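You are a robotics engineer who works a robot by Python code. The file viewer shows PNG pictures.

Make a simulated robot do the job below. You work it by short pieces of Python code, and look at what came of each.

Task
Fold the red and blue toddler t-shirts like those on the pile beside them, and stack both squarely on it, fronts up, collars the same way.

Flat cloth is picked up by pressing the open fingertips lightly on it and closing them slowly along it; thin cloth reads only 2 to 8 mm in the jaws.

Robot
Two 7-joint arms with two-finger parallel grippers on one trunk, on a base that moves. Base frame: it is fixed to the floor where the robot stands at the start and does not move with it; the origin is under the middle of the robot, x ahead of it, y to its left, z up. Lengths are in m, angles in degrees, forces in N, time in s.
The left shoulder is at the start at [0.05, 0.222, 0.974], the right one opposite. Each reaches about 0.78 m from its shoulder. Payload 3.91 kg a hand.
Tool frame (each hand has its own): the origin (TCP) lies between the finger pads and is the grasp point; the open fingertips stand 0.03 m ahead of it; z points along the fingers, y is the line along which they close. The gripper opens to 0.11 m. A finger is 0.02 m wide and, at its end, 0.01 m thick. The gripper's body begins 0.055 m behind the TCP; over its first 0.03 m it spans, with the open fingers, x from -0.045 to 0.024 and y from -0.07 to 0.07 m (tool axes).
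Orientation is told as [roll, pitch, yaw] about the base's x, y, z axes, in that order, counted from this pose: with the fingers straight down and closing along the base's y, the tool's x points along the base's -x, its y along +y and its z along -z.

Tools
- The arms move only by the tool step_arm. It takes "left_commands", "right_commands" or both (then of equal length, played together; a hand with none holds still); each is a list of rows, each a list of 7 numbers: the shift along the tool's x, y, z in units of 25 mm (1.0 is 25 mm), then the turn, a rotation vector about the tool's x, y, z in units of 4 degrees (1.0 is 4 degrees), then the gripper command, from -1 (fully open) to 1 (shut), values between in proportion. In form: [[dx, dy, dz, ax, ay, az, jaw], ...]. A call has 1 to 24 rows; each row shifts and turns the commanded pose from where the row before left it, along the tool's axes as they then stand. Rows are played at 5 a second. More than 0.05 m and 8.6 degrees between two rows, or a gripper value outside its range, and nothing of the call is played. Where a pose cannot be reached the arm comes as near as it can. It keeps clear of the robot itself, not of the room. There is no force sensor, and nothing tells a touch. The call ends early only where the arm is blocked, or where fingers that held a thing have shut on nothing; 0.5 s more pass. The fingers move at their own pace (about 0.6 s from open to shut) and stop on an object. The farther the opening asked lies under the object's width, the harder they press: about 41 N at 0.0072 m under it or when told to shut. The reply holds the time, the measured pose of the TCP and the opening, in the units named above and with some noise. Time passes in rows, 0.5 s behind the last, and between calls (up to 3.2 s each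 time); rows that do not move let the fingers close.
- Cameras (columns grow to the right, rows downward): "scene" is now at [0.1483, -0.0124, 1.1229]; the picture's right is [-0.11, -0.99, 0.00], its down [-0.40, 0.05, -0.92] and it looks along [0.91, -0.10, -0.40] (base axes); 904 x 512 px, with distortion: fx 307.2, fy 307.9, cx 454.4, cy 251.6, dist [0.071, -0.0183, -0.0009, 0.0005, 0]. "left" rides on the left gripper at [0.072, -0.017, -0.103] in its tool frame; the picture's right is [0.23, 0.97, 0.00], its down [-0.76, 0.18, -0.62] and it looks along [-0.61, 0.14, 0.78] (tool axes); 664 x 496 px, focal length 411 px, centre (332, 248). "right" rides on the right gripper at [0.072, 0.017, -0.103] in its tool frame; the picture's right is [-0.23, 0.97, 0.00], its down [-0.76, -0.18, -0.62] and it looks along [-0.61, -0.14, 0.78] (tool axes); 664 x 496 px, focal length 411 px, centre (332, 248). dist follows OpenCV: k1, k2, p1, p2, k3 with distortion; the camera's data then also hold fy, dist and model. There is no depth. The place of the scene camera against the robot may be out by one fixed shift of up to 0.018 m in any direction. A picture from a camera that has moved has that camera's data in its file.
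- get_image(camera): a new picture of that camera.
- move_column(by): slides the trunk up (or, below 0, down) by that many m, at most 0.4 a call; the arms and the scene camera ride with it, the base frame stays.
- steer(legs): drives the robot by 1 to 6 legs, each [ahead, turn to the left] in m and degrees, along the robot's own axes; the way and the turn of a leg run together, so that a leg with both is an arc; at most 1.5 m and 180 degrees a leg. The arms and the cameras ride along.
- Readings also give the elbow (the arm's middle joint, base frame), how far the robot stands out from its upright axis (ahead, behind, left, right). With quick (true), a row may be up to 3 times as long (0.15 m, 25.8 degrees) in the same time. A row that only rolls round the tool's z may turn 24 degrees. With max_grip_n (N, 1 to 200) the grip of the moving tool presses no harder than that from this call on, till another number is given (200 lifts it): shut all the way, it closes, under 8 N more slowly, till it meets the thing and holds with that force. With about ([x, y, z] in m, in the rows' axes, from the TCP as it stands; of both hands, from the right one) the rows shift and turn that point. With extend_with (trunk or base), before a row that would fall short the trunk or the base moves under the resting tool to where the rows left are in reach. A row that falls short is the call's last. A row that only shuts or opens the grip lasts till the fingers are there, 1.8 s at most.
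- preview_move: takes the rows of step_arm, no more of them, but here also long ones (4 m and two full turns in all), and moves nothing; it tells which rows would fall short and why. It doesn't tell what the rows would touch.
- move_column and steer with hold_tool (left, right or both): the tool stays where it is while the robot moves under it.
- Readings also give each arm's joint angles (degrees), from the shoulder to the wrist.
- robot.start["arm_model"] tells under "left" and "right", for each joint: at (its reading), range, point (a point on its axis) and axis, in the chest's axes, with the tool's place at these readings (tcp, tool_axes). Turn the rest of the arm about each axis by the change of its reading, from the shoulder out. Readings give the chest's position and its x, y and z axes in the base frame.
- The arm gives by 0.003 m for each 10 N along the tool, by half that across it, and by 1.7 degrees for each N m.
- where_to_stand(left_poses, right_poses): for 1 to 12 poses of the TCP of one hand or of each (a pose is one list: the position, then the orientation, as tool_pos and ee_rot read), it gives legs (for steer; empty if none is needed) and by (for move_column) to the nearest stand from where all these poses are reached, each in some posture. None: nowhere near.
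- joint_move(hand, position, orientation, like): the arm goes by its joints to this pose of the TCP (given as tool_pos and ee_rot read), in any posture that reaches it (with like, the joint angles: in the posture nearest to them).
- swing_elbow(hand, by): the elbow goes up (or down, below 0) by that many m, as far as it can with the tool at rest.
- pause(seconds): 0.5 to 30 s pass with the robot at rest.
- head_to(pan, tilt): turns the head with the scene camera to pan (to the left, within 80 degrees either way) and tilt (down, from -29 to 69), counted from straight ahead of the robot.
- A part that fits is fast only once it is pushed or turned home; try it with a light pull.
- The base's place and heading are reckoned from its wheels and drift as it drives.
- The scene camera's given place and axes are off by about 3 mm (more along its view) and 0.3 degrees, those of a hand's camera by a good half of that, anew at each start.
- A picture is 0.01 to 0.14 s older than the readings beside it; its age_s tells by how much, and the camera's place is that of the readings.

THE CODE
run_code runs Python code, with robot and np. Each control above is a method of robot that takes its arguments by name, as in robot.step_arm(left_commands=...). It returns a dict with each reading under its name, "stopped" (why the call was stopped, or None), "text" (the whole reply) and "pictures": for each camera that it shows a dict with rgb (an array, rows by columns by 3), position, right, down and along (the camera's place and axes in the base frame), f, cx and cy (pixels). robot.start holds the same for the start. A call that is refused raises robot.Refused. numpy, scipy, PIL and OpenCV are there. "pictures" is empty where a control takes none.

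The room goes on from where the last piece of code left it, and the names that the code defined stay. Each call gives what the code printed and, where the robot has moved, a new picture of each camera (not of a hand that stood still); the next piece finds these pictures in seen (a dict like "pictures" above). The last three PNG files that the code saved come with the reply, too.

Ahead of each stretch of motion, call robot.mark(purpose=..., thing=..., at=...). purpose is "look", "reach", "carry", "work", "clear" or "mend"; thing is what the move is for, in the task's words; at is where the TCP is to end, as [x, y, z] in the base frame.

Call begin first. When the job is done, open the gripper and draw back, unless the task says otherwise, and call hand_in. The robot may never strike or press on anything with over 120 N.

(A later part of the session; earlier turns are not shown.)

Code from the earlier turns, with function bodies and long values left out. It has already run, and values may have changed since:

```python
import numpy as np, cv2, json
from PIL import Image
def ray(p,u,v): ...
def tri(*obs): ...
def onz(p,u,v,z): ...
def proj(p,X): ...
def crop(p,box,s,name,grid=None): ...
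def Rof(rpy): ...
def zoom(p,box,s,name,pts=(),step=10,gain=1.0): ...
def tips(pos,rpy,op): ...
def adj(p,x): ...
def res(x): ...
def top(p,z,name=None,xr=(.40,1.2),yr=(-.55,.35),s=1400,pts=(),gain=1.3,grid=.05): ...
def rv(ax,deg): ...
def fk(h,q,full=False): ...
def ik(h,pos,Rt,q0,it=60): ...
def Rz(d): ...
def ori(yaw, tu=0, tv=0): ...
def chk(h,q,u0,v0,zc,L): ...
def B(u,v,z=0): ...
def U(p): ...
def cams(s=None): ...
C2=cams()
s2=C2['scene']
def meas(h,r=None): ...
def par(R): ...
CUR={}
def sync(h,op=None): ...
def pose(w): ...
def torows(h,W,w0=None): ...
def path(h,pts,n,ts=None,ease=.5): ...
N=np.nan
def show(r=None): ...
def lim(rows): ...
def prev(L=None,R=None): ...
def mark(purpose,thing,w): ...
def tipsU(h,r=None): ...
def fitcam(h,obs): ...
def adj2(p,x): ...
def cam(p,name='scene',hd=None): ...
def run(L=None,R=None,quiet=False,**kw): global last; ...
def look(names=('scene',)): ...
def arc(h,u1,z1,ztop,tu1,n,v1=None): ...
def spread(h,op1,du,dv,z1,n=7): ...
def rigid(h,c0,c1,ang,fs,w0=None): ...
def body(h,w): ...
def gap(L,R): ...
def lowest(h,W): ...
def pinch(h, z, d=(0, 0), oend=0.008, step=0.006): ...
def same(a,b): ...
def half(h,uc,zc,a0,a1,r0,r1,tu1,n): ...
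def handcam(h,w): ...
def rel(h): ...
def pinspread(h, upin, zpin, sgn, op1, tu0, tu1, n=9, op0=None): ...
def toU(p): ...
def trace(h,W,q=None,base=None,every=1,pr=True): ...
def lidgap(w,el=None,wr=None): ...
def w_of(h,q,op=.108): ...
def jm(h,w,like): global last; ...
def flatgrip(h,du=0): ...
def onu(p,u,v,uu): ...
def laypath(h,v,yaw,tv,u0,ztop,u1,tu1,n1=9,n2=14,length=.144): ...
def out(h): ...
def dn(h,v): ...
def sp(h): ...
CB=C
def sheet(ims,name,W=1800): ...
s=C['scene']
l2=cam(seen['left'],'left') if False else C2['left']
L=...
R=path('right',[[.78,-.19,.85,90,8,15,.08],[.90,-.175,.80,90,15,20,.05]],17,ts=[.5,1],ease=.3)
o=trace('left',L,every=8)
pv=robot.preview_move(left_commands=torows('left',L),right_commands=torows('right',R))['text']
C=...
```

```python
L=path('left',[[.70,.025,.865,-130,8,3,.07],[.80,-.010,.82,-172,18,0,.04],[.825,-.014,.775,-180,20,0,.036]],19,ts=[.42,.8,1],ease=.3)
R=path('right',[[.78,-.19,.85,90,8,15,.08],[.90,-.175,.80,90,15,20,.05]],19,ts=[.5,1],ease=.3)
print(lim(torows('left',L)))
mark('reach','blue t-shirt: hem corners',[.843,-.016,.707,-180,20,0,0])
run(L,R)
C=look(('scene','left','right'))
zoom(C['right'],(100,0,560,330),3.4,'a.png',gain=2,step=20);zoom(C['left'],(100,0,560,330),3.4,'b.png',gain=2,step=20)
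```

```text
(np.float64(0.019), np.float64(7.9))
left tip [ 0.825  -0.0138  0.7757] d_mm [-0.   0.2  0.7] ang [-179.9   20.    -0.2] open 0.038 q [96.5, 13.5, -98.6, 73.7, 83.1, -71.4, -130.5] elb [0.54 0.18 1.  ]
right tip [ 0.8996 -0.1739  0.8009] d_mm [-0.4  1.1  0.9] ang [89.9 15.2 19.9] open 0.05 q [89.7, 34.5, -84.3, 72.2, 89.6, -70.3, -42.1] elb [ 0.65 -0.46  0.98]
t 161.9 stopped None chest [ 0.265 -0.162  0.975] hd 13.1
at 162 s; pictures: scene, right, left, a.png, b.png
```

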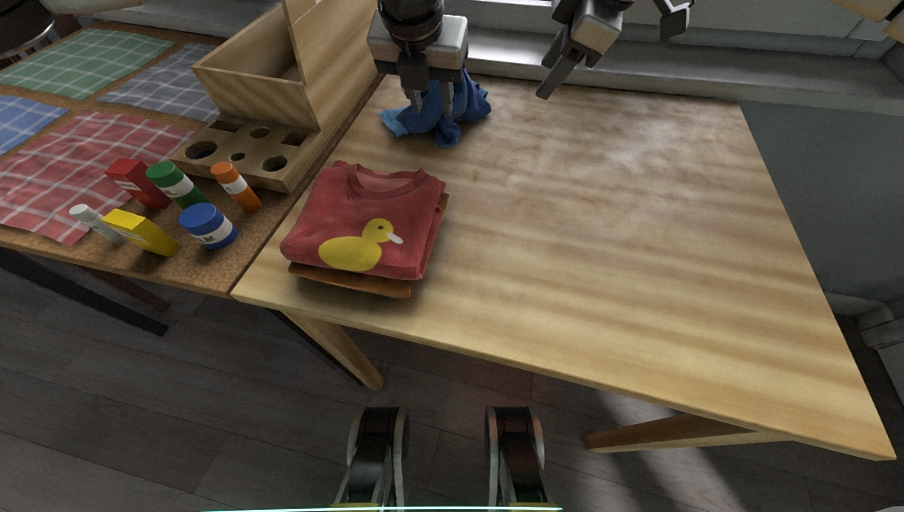

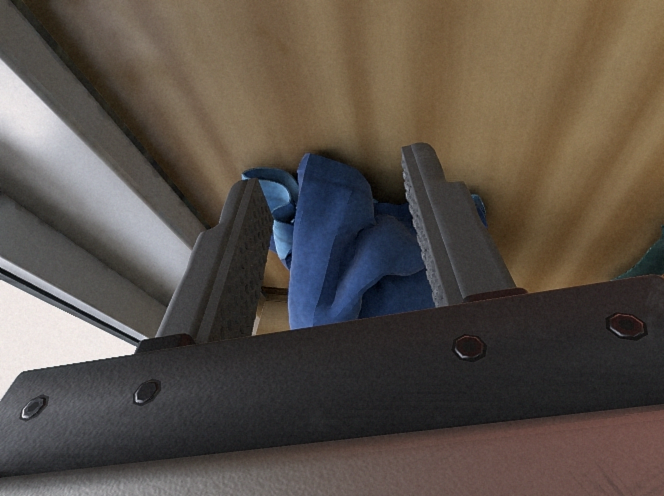

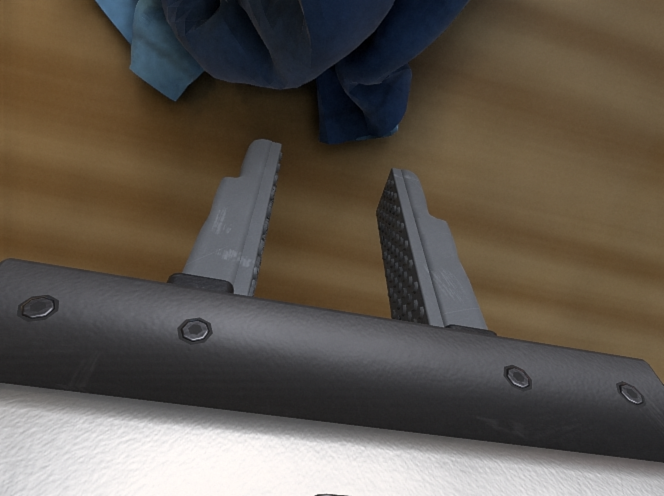

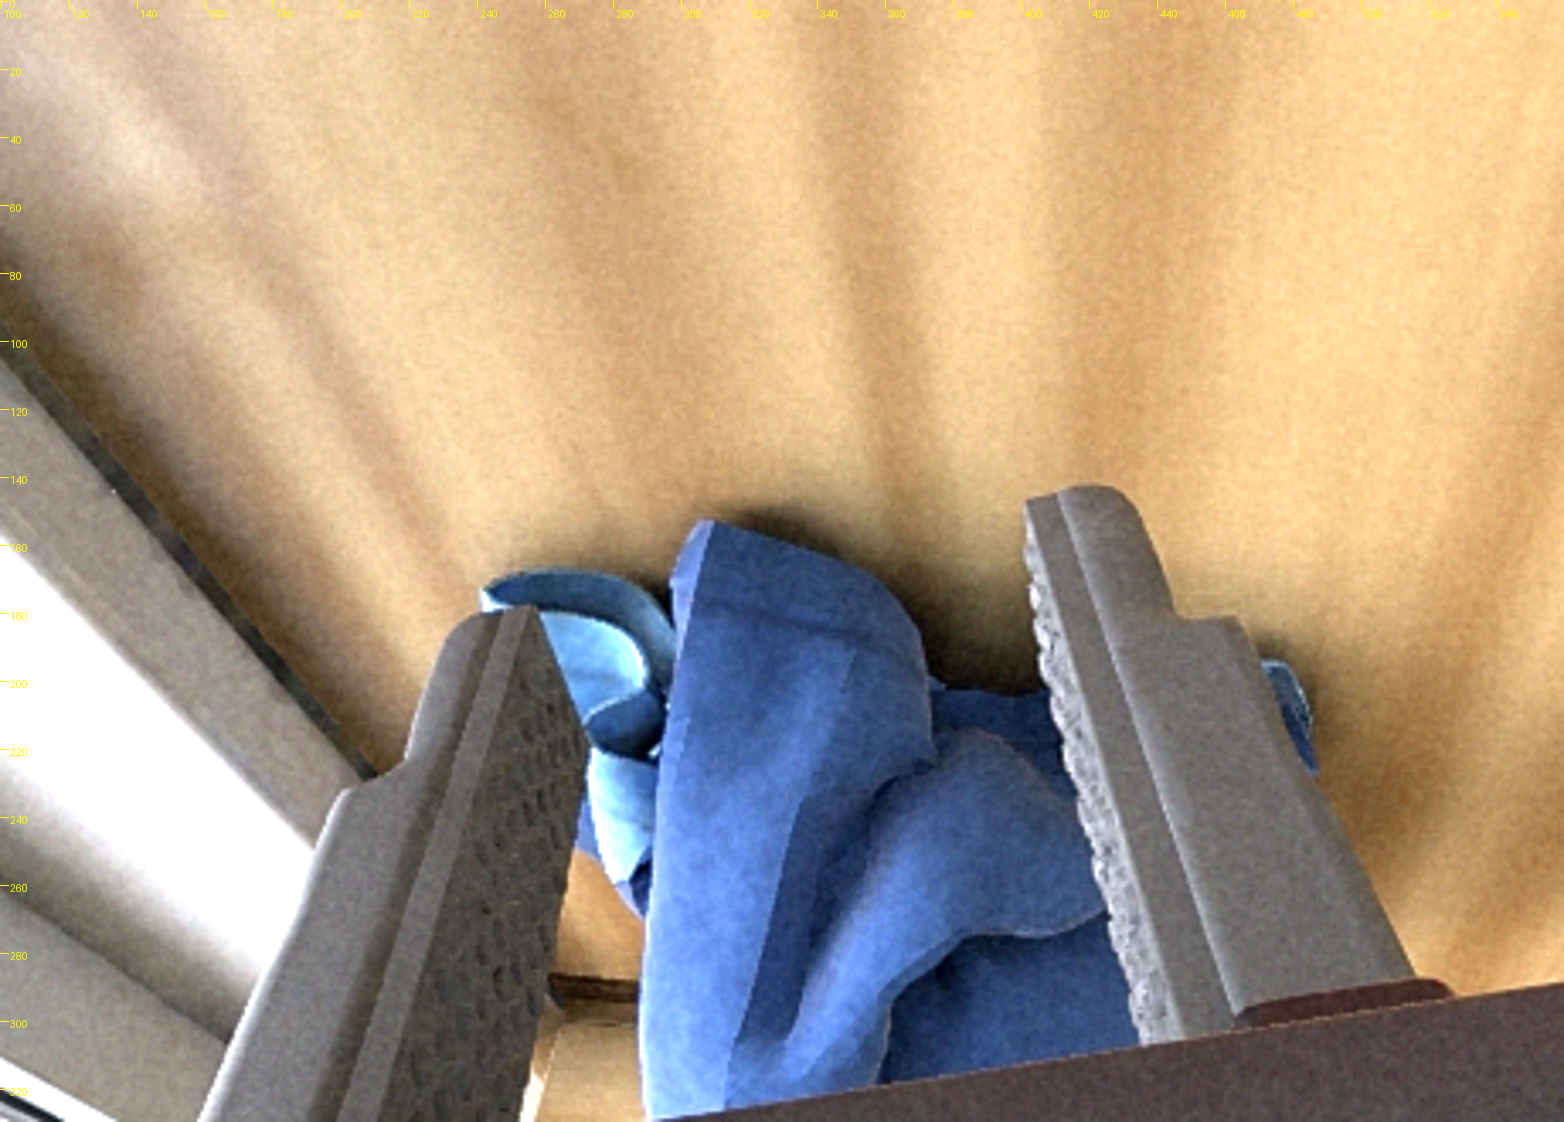

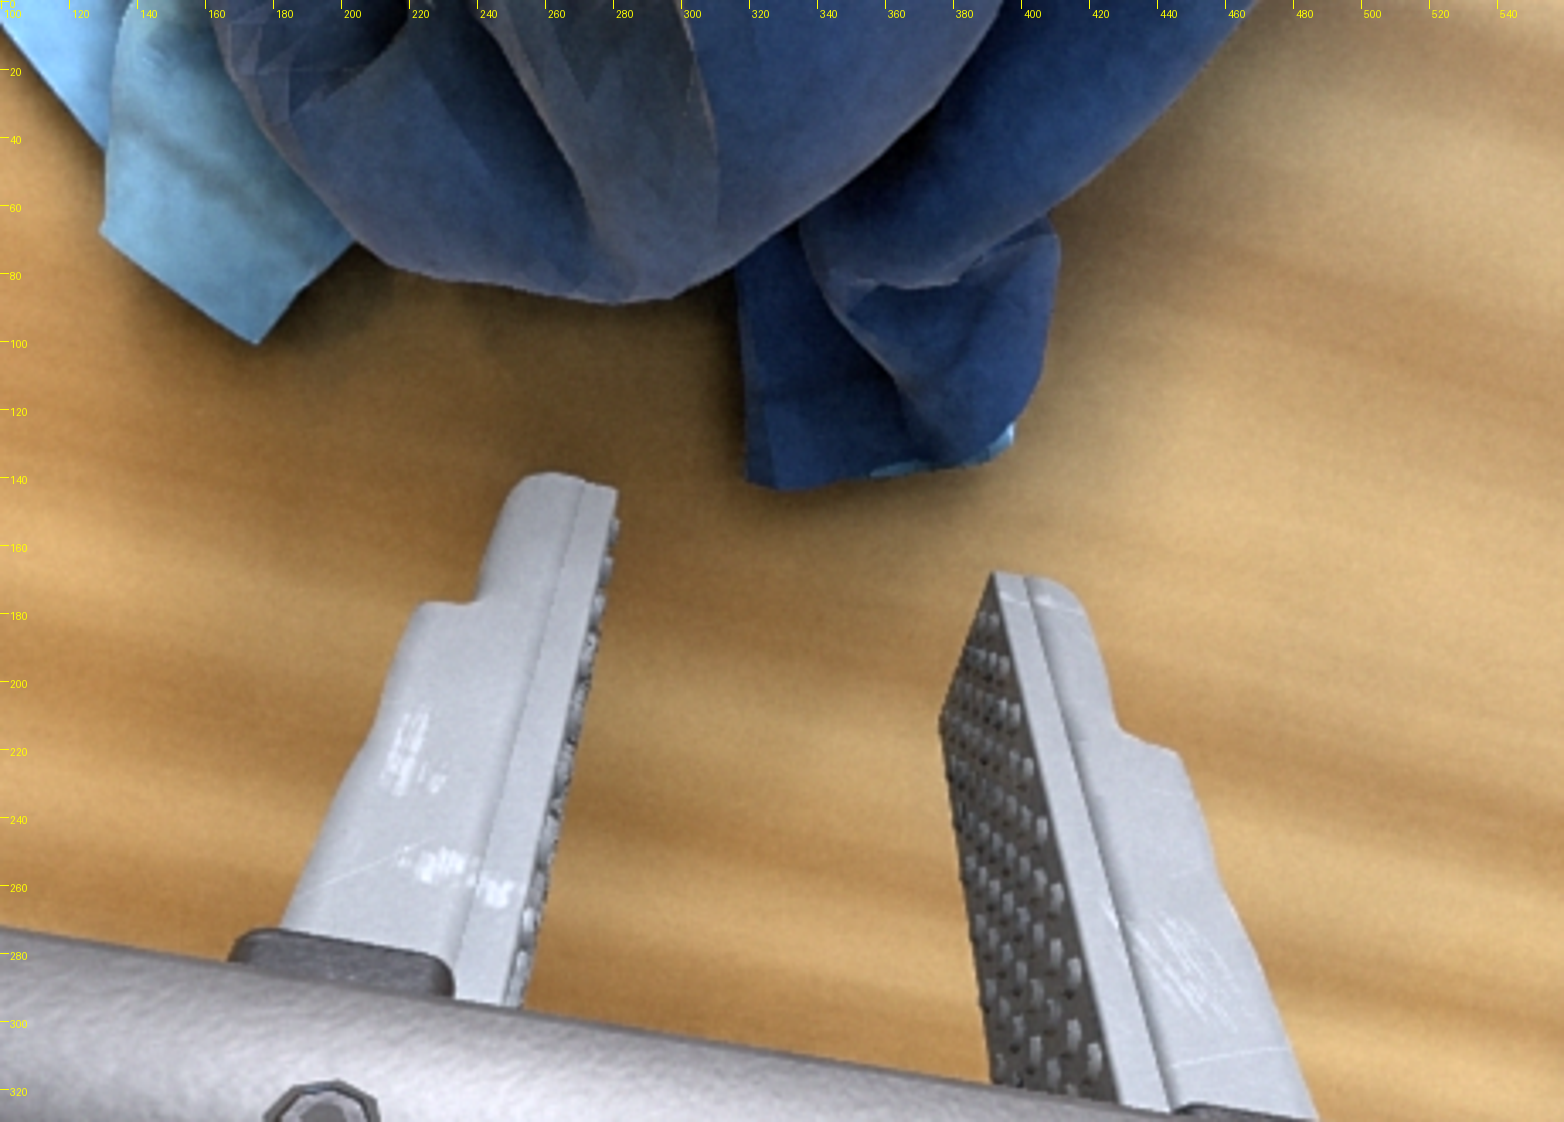

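```python
s=C['scene']
print('A',tri((s,435.5,144),(C['left'],319,141),(CB['left'],567,244.5)))
print('A2',onz(C['left'],317,70,.708),onz(C['left'],370,138,.708),onz(C['left'],397,128,.708),onz(C['left'],411,70,.712))
print('lobe tip',tri((s,490.5,110.5),(C['right'],307,152.5)),tri((l2,342,245),(C['right'],307,152.5)))
print('lobe b',tri((l2,345,255),(C['right'],297,172)))
print('stitch/crease',tri((l2,367,237),(C['right'],350,190)),tri((s,477,109),(C['right'],350,190)))
print('cuff',tri((l2,345,283),(C['right'],241,175)))
zoom(C['right'],(225,130,400,300),7,'a.png',gain=2.3,step=10)
top(C['left'],.708,'b.png',xr=(.78,.92),yr=(-.09,.09),s=6000,grid=.01,gain=2.5);
top(C['right'],.714,'c.png',xr=(.86,1.04),yr=(-.14,.0),s=6000,grid=.01,gain=2.2);
```

```text
A (array([ 0.8327, -0.0113,  0.707 ]), [0.0034, 0.0009, 0.0038])
A2 [ 0.8652 -0.0044  0.708 ] [ 0.84   -0.0372  0.708 ] [ 0.8476 -0.0496  0.708 ] [ 0.8748 -0.0482  0.712 ]
lobe tip (array([ 0.9532, -0.0909,  0.7083]), [0.002, 0.002]) (array([ 0.9534, -0.0884,  0.7026]), [0.0011, 0.0011])
lobe b (array([ 0.9585, -0.0839,  0.7155]), [0.0016, 0.0016])
stitch/crease (array([ 0.9252, -0.0655,  0.7166]), [0.0009, 0.0009]) (array([ 0.9256, -0.0691,  0.7237]), [0.0032, 0.0032])
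cuff (array([ 1.0086, -0.0722,  0.7089]), [0.001, 0.001])
at 162 s; pictures: a.png, b.png, c.png
```

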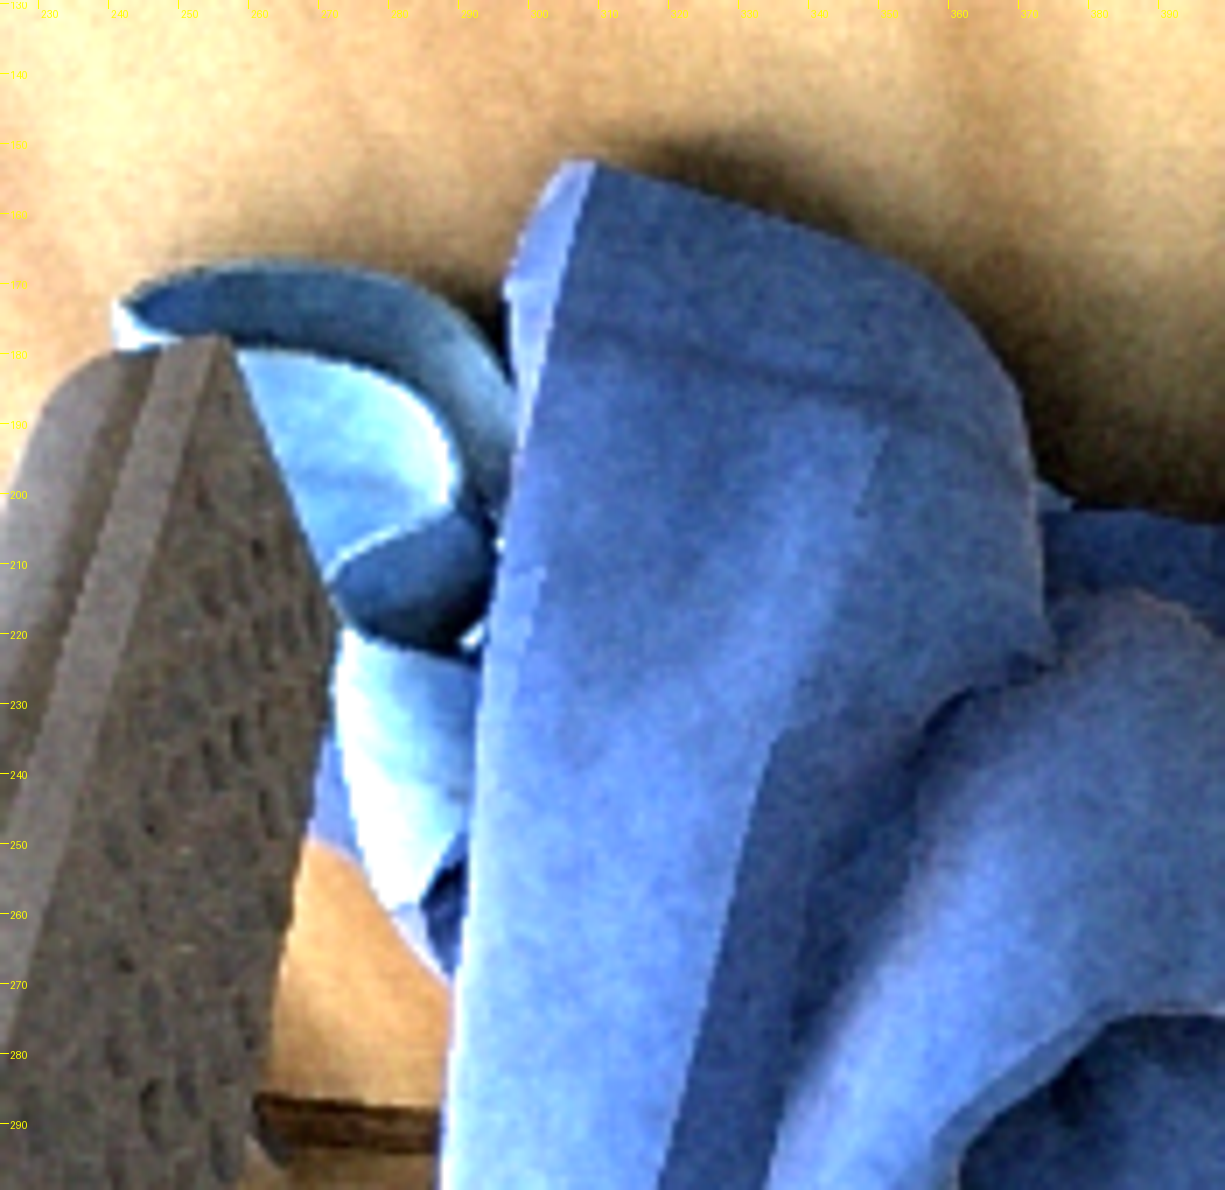

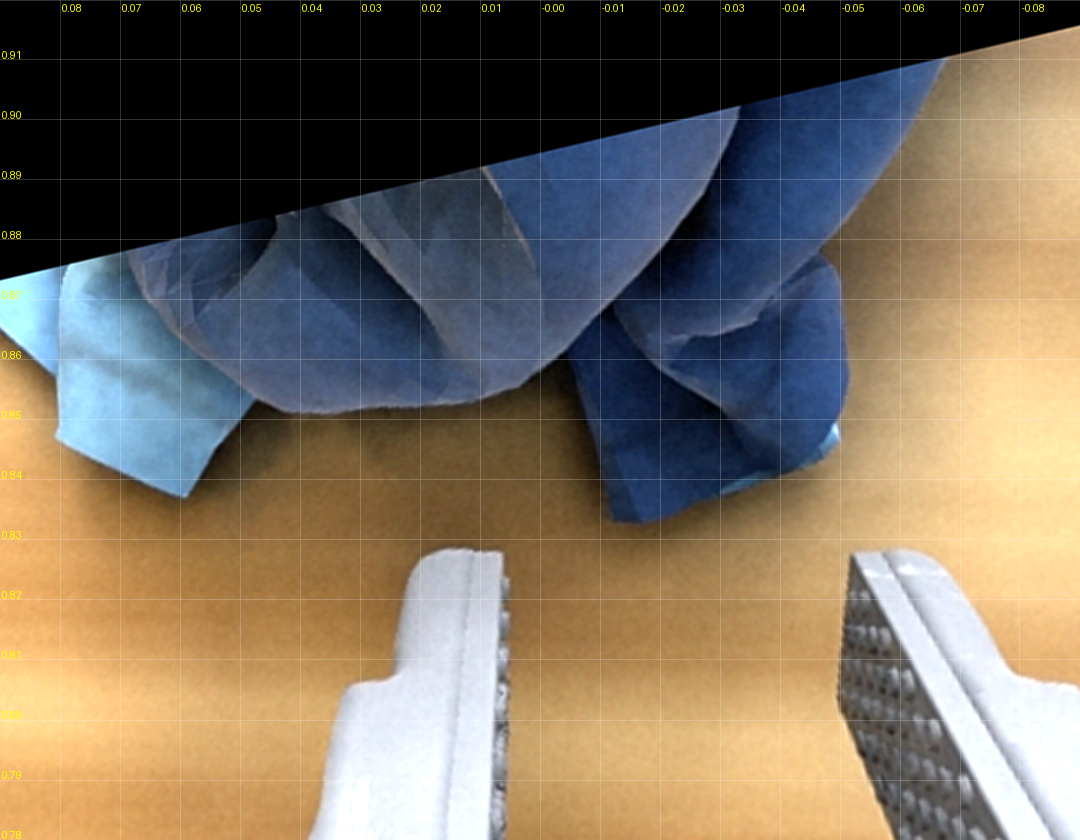

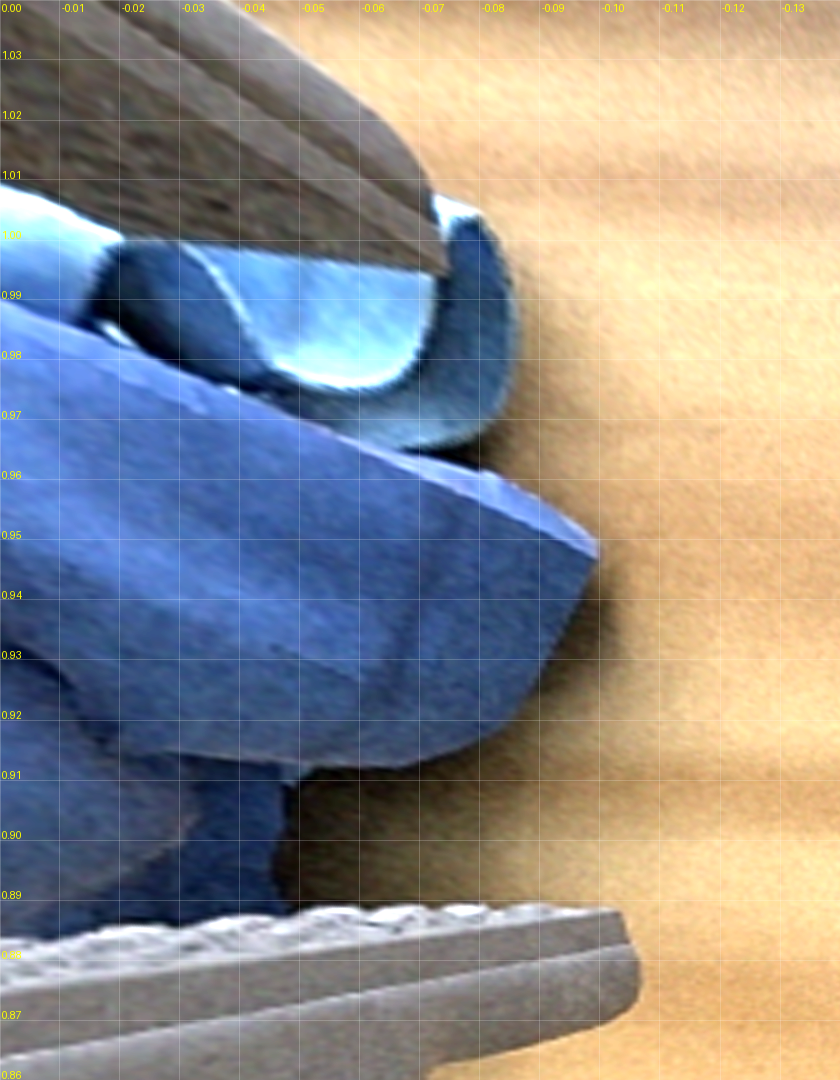

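```python
L=path('left',[[.838,-.017,.74,-169,20,0,0],[.848,-.0165,.7066,-166,20,0,0]],8,ts=[.55,1],ease=.8);L[:,6]=0
print(gap(L,[CUR['right']]*8).min(),lowest('left',L).min())
mark('reach','blue t-shirt: near hem corner',L[-1])
run(L)
hd=np.array([.242,-.97])
w=CUR['left'].copy();W=[]
for k in range(1,8):
    f=min(1,k/5);x=w.copy();x[:2]+=hd*.021*f;x[2]+=.0016*f;x[6]=0 if k<2 else .014+(.042-.014)*min(1,(k-2)/4);W.append(x)
run(np.array(W))
C=look(('left','scene'));zoom(C['left'],(180,60,480,300),5,'a.png',gain=2.3,step=20);
```

```text
0.077 0.768
left tip [ 0.8475 -0.0162  0.7073] d_mm [-0.5  0.3  0.7] ang [-1.663e+02  2.010e+01  1.000e-01] open 0.0 q [89.5, 8.6, -101.9, 63.8, 80.1, -64.6, -119.9] elb [0.55 0.16 0.97]
right tip [ 0.8995 -0.1738  0.8008] d_mm [-0.5  1.2  0.8] ang [89.8 15.2 20. ] open 0.05 q [89.8, 34.5, -84.3, 72.2, 89.7, -70.4, -42.1] elb [ 0.65 -0.46  0.98]
t 164.6 stopped None chest [ 0.265 -0.162  0.974] hd 13.1
left tip [ 0.8523 -0.0363  0.709 ] d_mm [-0.8  0.5  0.8] ang [-166.    20.2    0.2] open 0.042 q [89.1, 4.9, -101.3, 60.4, 80.0, -65.4, -119.3] elb [0.55 0.14 0.96]
right tip [ 0.8994 -0.1738  0.8009] d_mm [-0.6  1.2  0.9] ang [89.8 15.2 20. ] open 0.05 q [89.8, 34.5, -84.3, 72.2, 89.7, -70.4, -42.1] elb [ 0.65 -0.46  0.98]
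t 166.2 stopped None chest [ 0.265 -0.162  0.974] hd 13.1
at 166 s; pictures: scene, left, a.png
```

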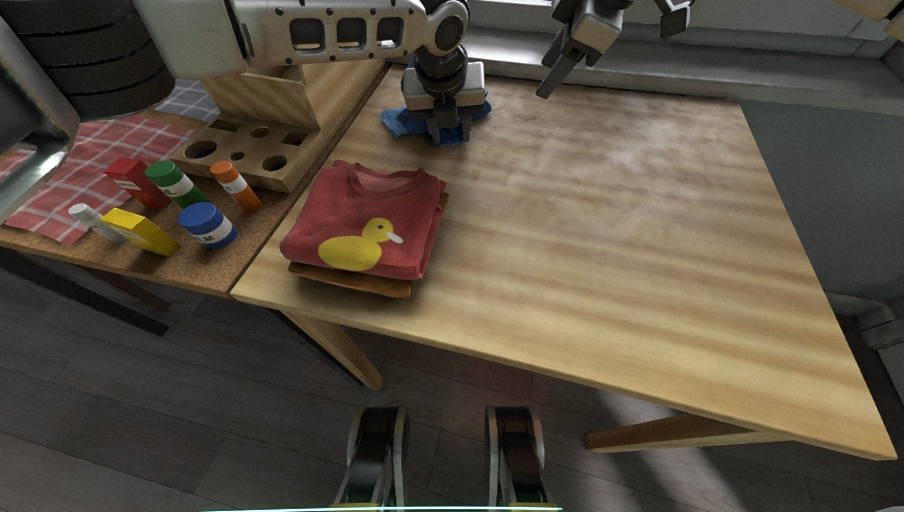

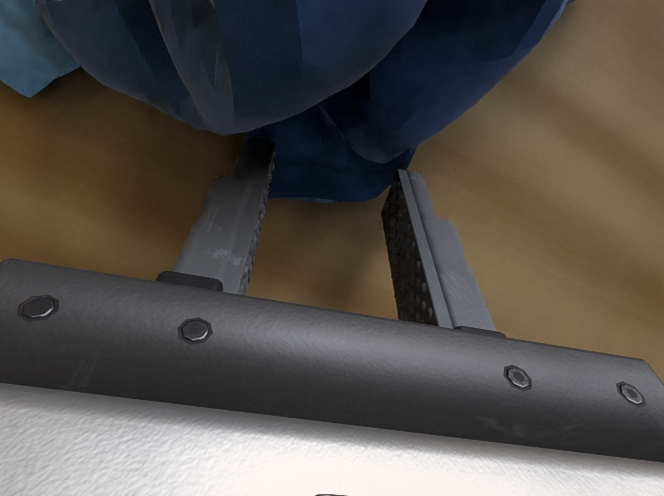

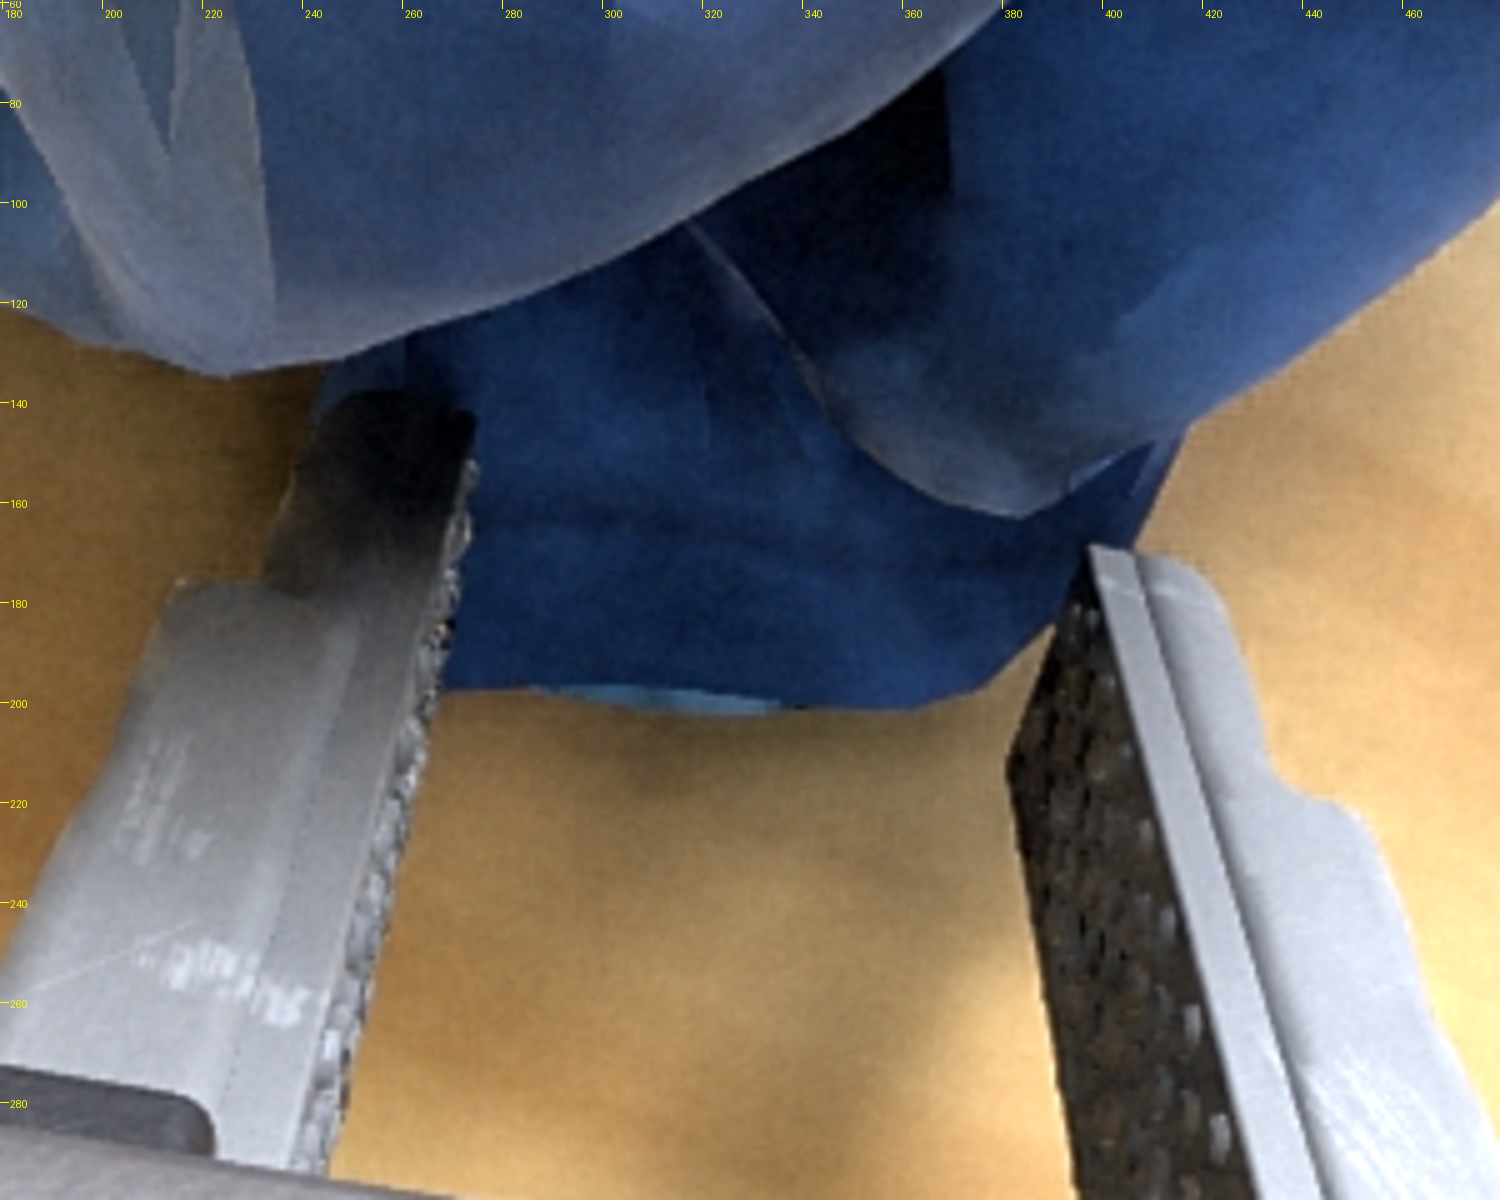

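```python
run(path('left',[[.855,-.0355,.712,-163,21,3,N],[.859,-.034,.7062,-160,21,7.3,N]],4,ts=[.5,1]),quiet=True)
hd=np.array([.342,-.94])
run(pinch('left',.7062,tuple(-hd*.6)))
L=path('left',[[.84,-.018,.74,-166,21,3,0],[.80,-.005,.785,-175,20,0,0]],7,ts=[.45,1])
run(L)
C=look(('left','right','scene'));zoom(C['left'],(130,0,530,300),4,'a.png',gain=2.3,step=20);zoom(C['right'],(200,100,520,330),5,'b.png',gain=2.2,step=20)
```

```text
left tip [ 0.8551 -0.0242  0.7076] d_mm [-0.4  0.2  1.4] ang [-160.1   21.1    7.4] open 0.0048 q [89.8, 2.2, -103.8, 58.7, 75.9, -68.8, -109.8] elb [0.56 0.12 0.97]
right tip [ 0.8995 -0.1738  0.8009] d_mm [-0.5  1.2  0.9] ang [89.8 15.2 20. ] open 0.05 q [89.8, 34.5, -84.3, 72.2, 89.7, -70.4, -42.1] elb [ 0.65 -0.46  0.98]
t 173.9 stopped None chest [ 0.265 -0.162  0.974] hd 13.1
left tip [ 0.7987 -0.0046  0.7853] d_mm [-1.3  0.4  0.3] ang [-174.8   20.1   -0. ] open 0.0046 q [98.5, 18.6, -98.9, 83.0, 82.7, -72.4, -121.2] elb [0.52 0.2  1.01]
right tip [ 0.8996 -0.1739  0.8006] d_mm [-0.4  1.1  0.6] ang [89.8 15.2 20. ] open 0.05 q [89.7, 34.5, -84.3, 72.2, 89.6, -70.3, -42.2] elb [ 0.65 -0.46  0.98]
t 175.8 stopped None chest [ 0.265 -0.162  0.975] hd 13.1
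at 178 s; pictures: scene, left, a.png, b.png
```

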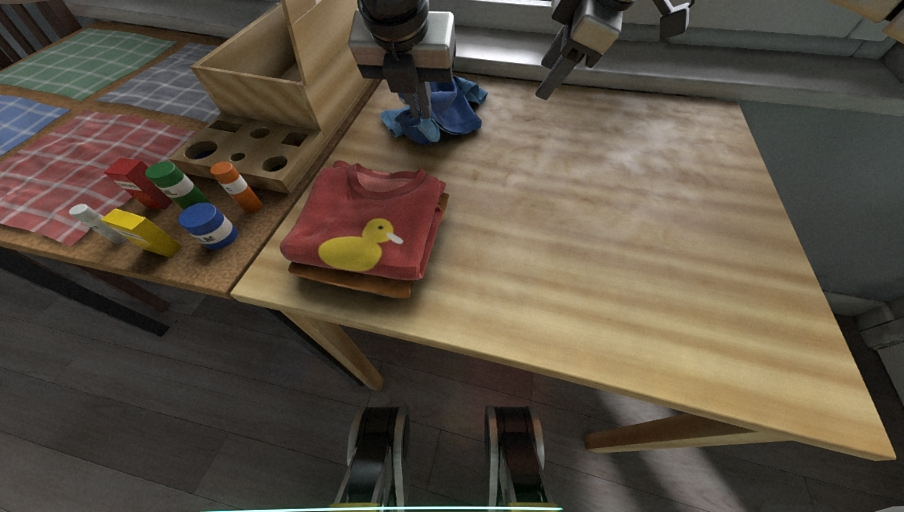

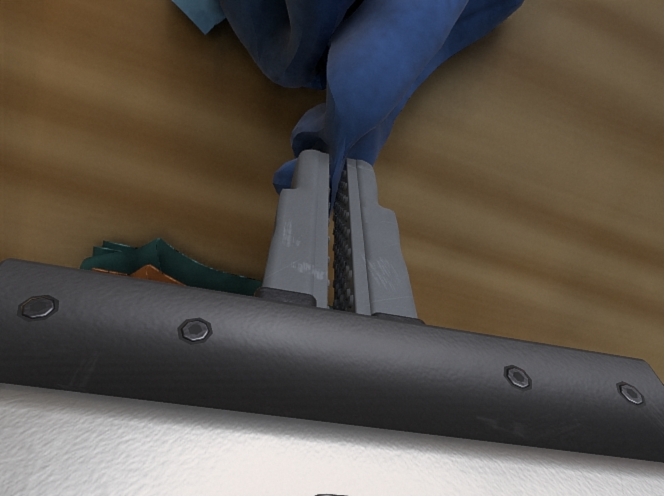

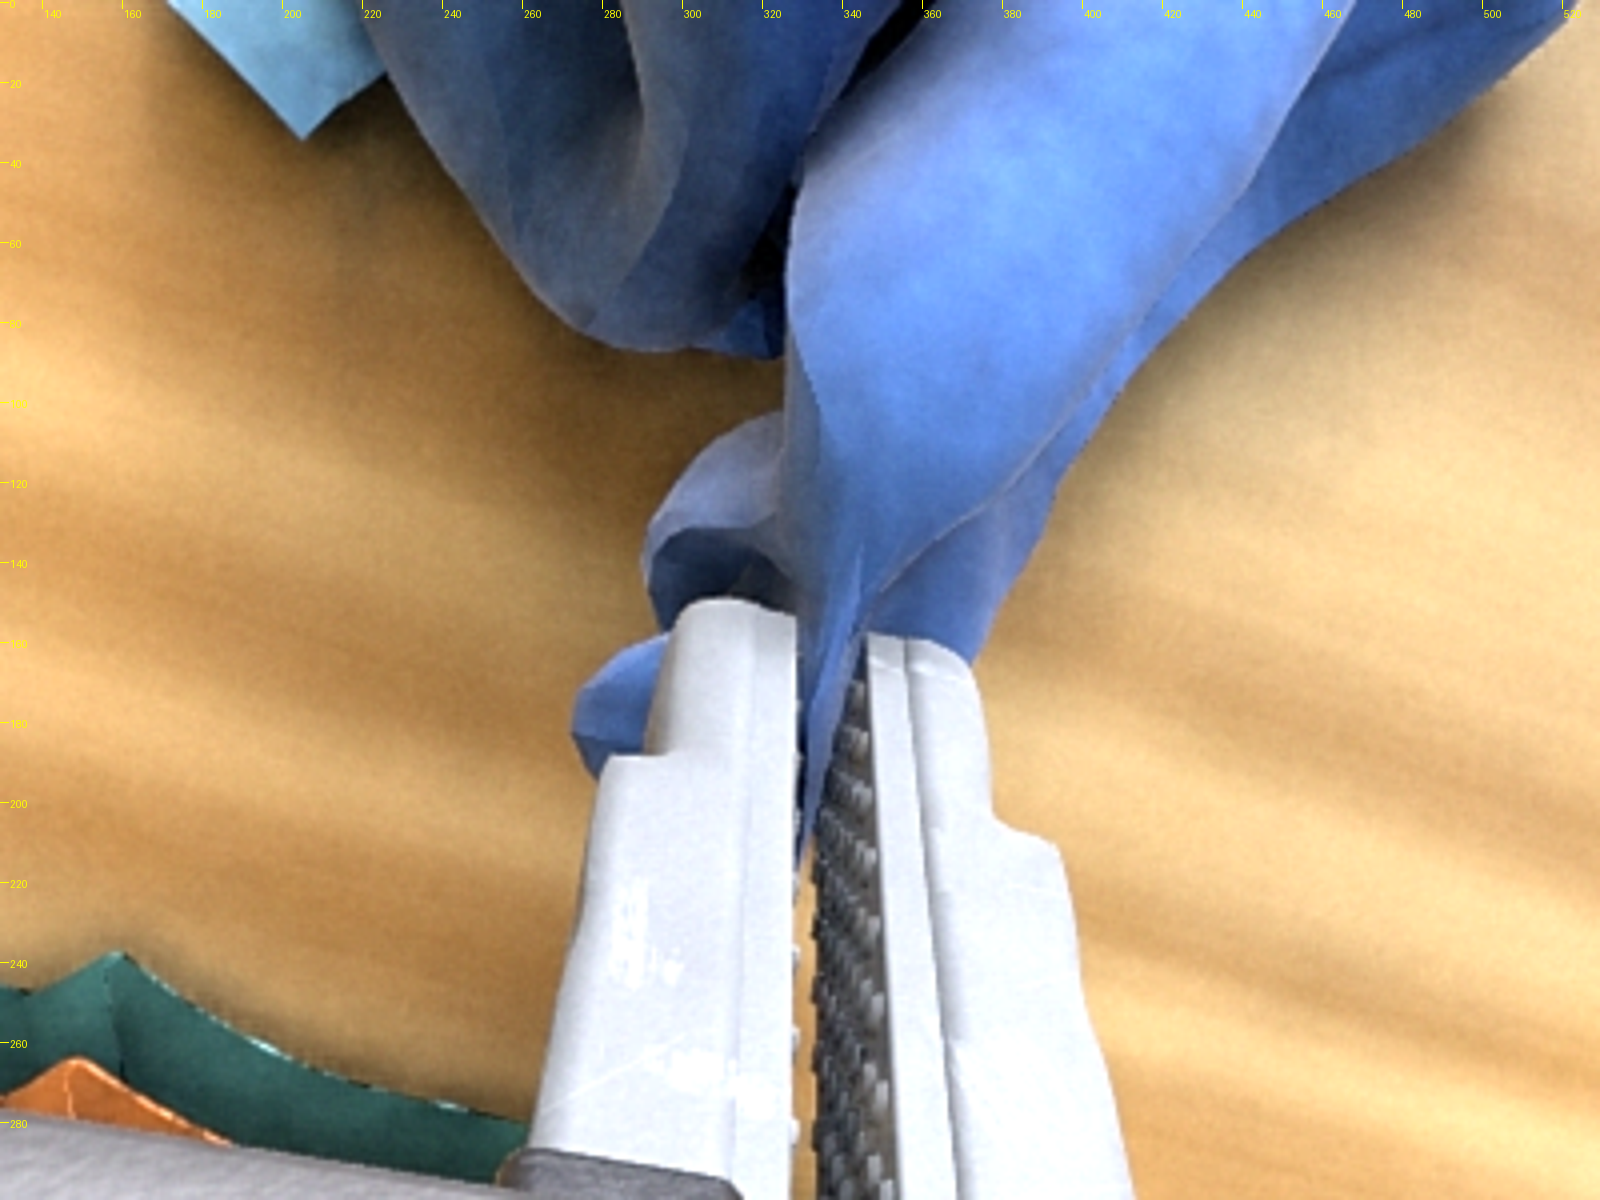

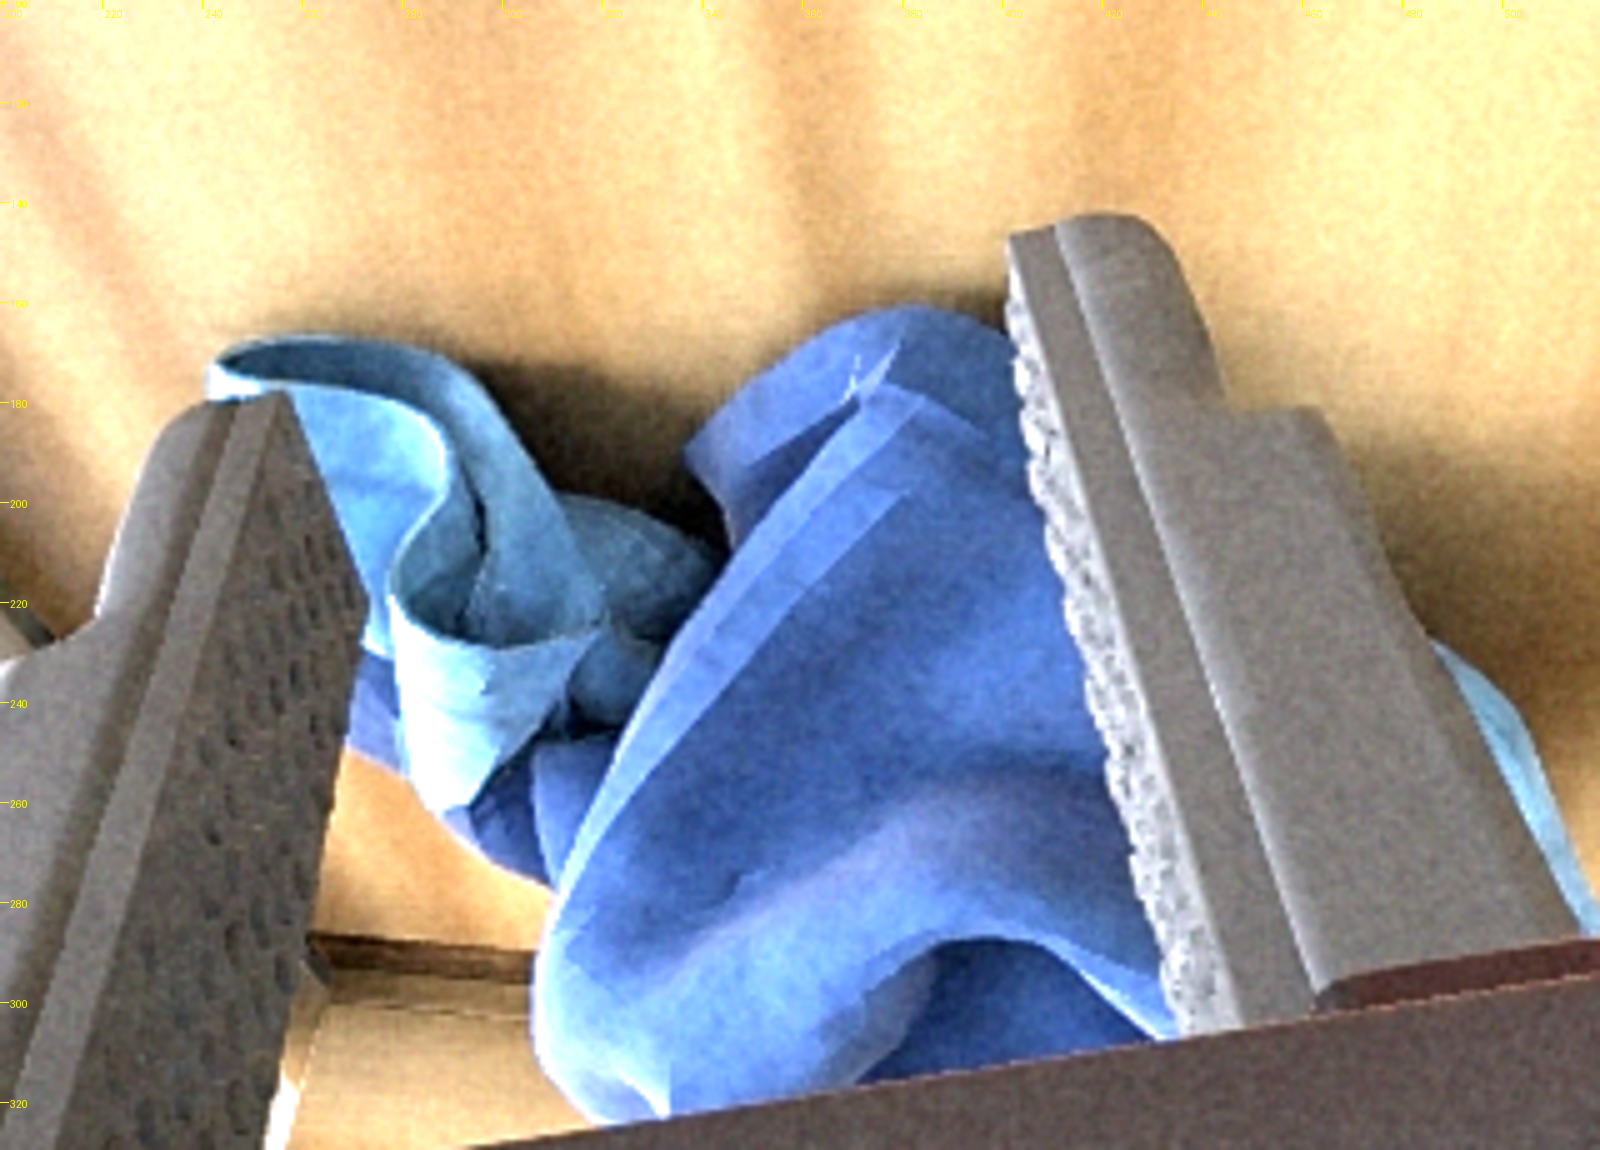

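```python
zoom(C['scene'],(370,60,510,155),11,'a.png',gain=2.2,step=10)
top(C['right'],.712,'b.png',xr=(.84,1.04),yr=(-.14,.04),s=5500,grid=.01,gain=2.2);
top(C['left'],.712,'c.png',xr=(.76,.96),yr=(-.12,.10),s=5000,grid=.01,gain=2.4);
```

```text
at 178 s; pictures: a.png, b.png, c.png
```

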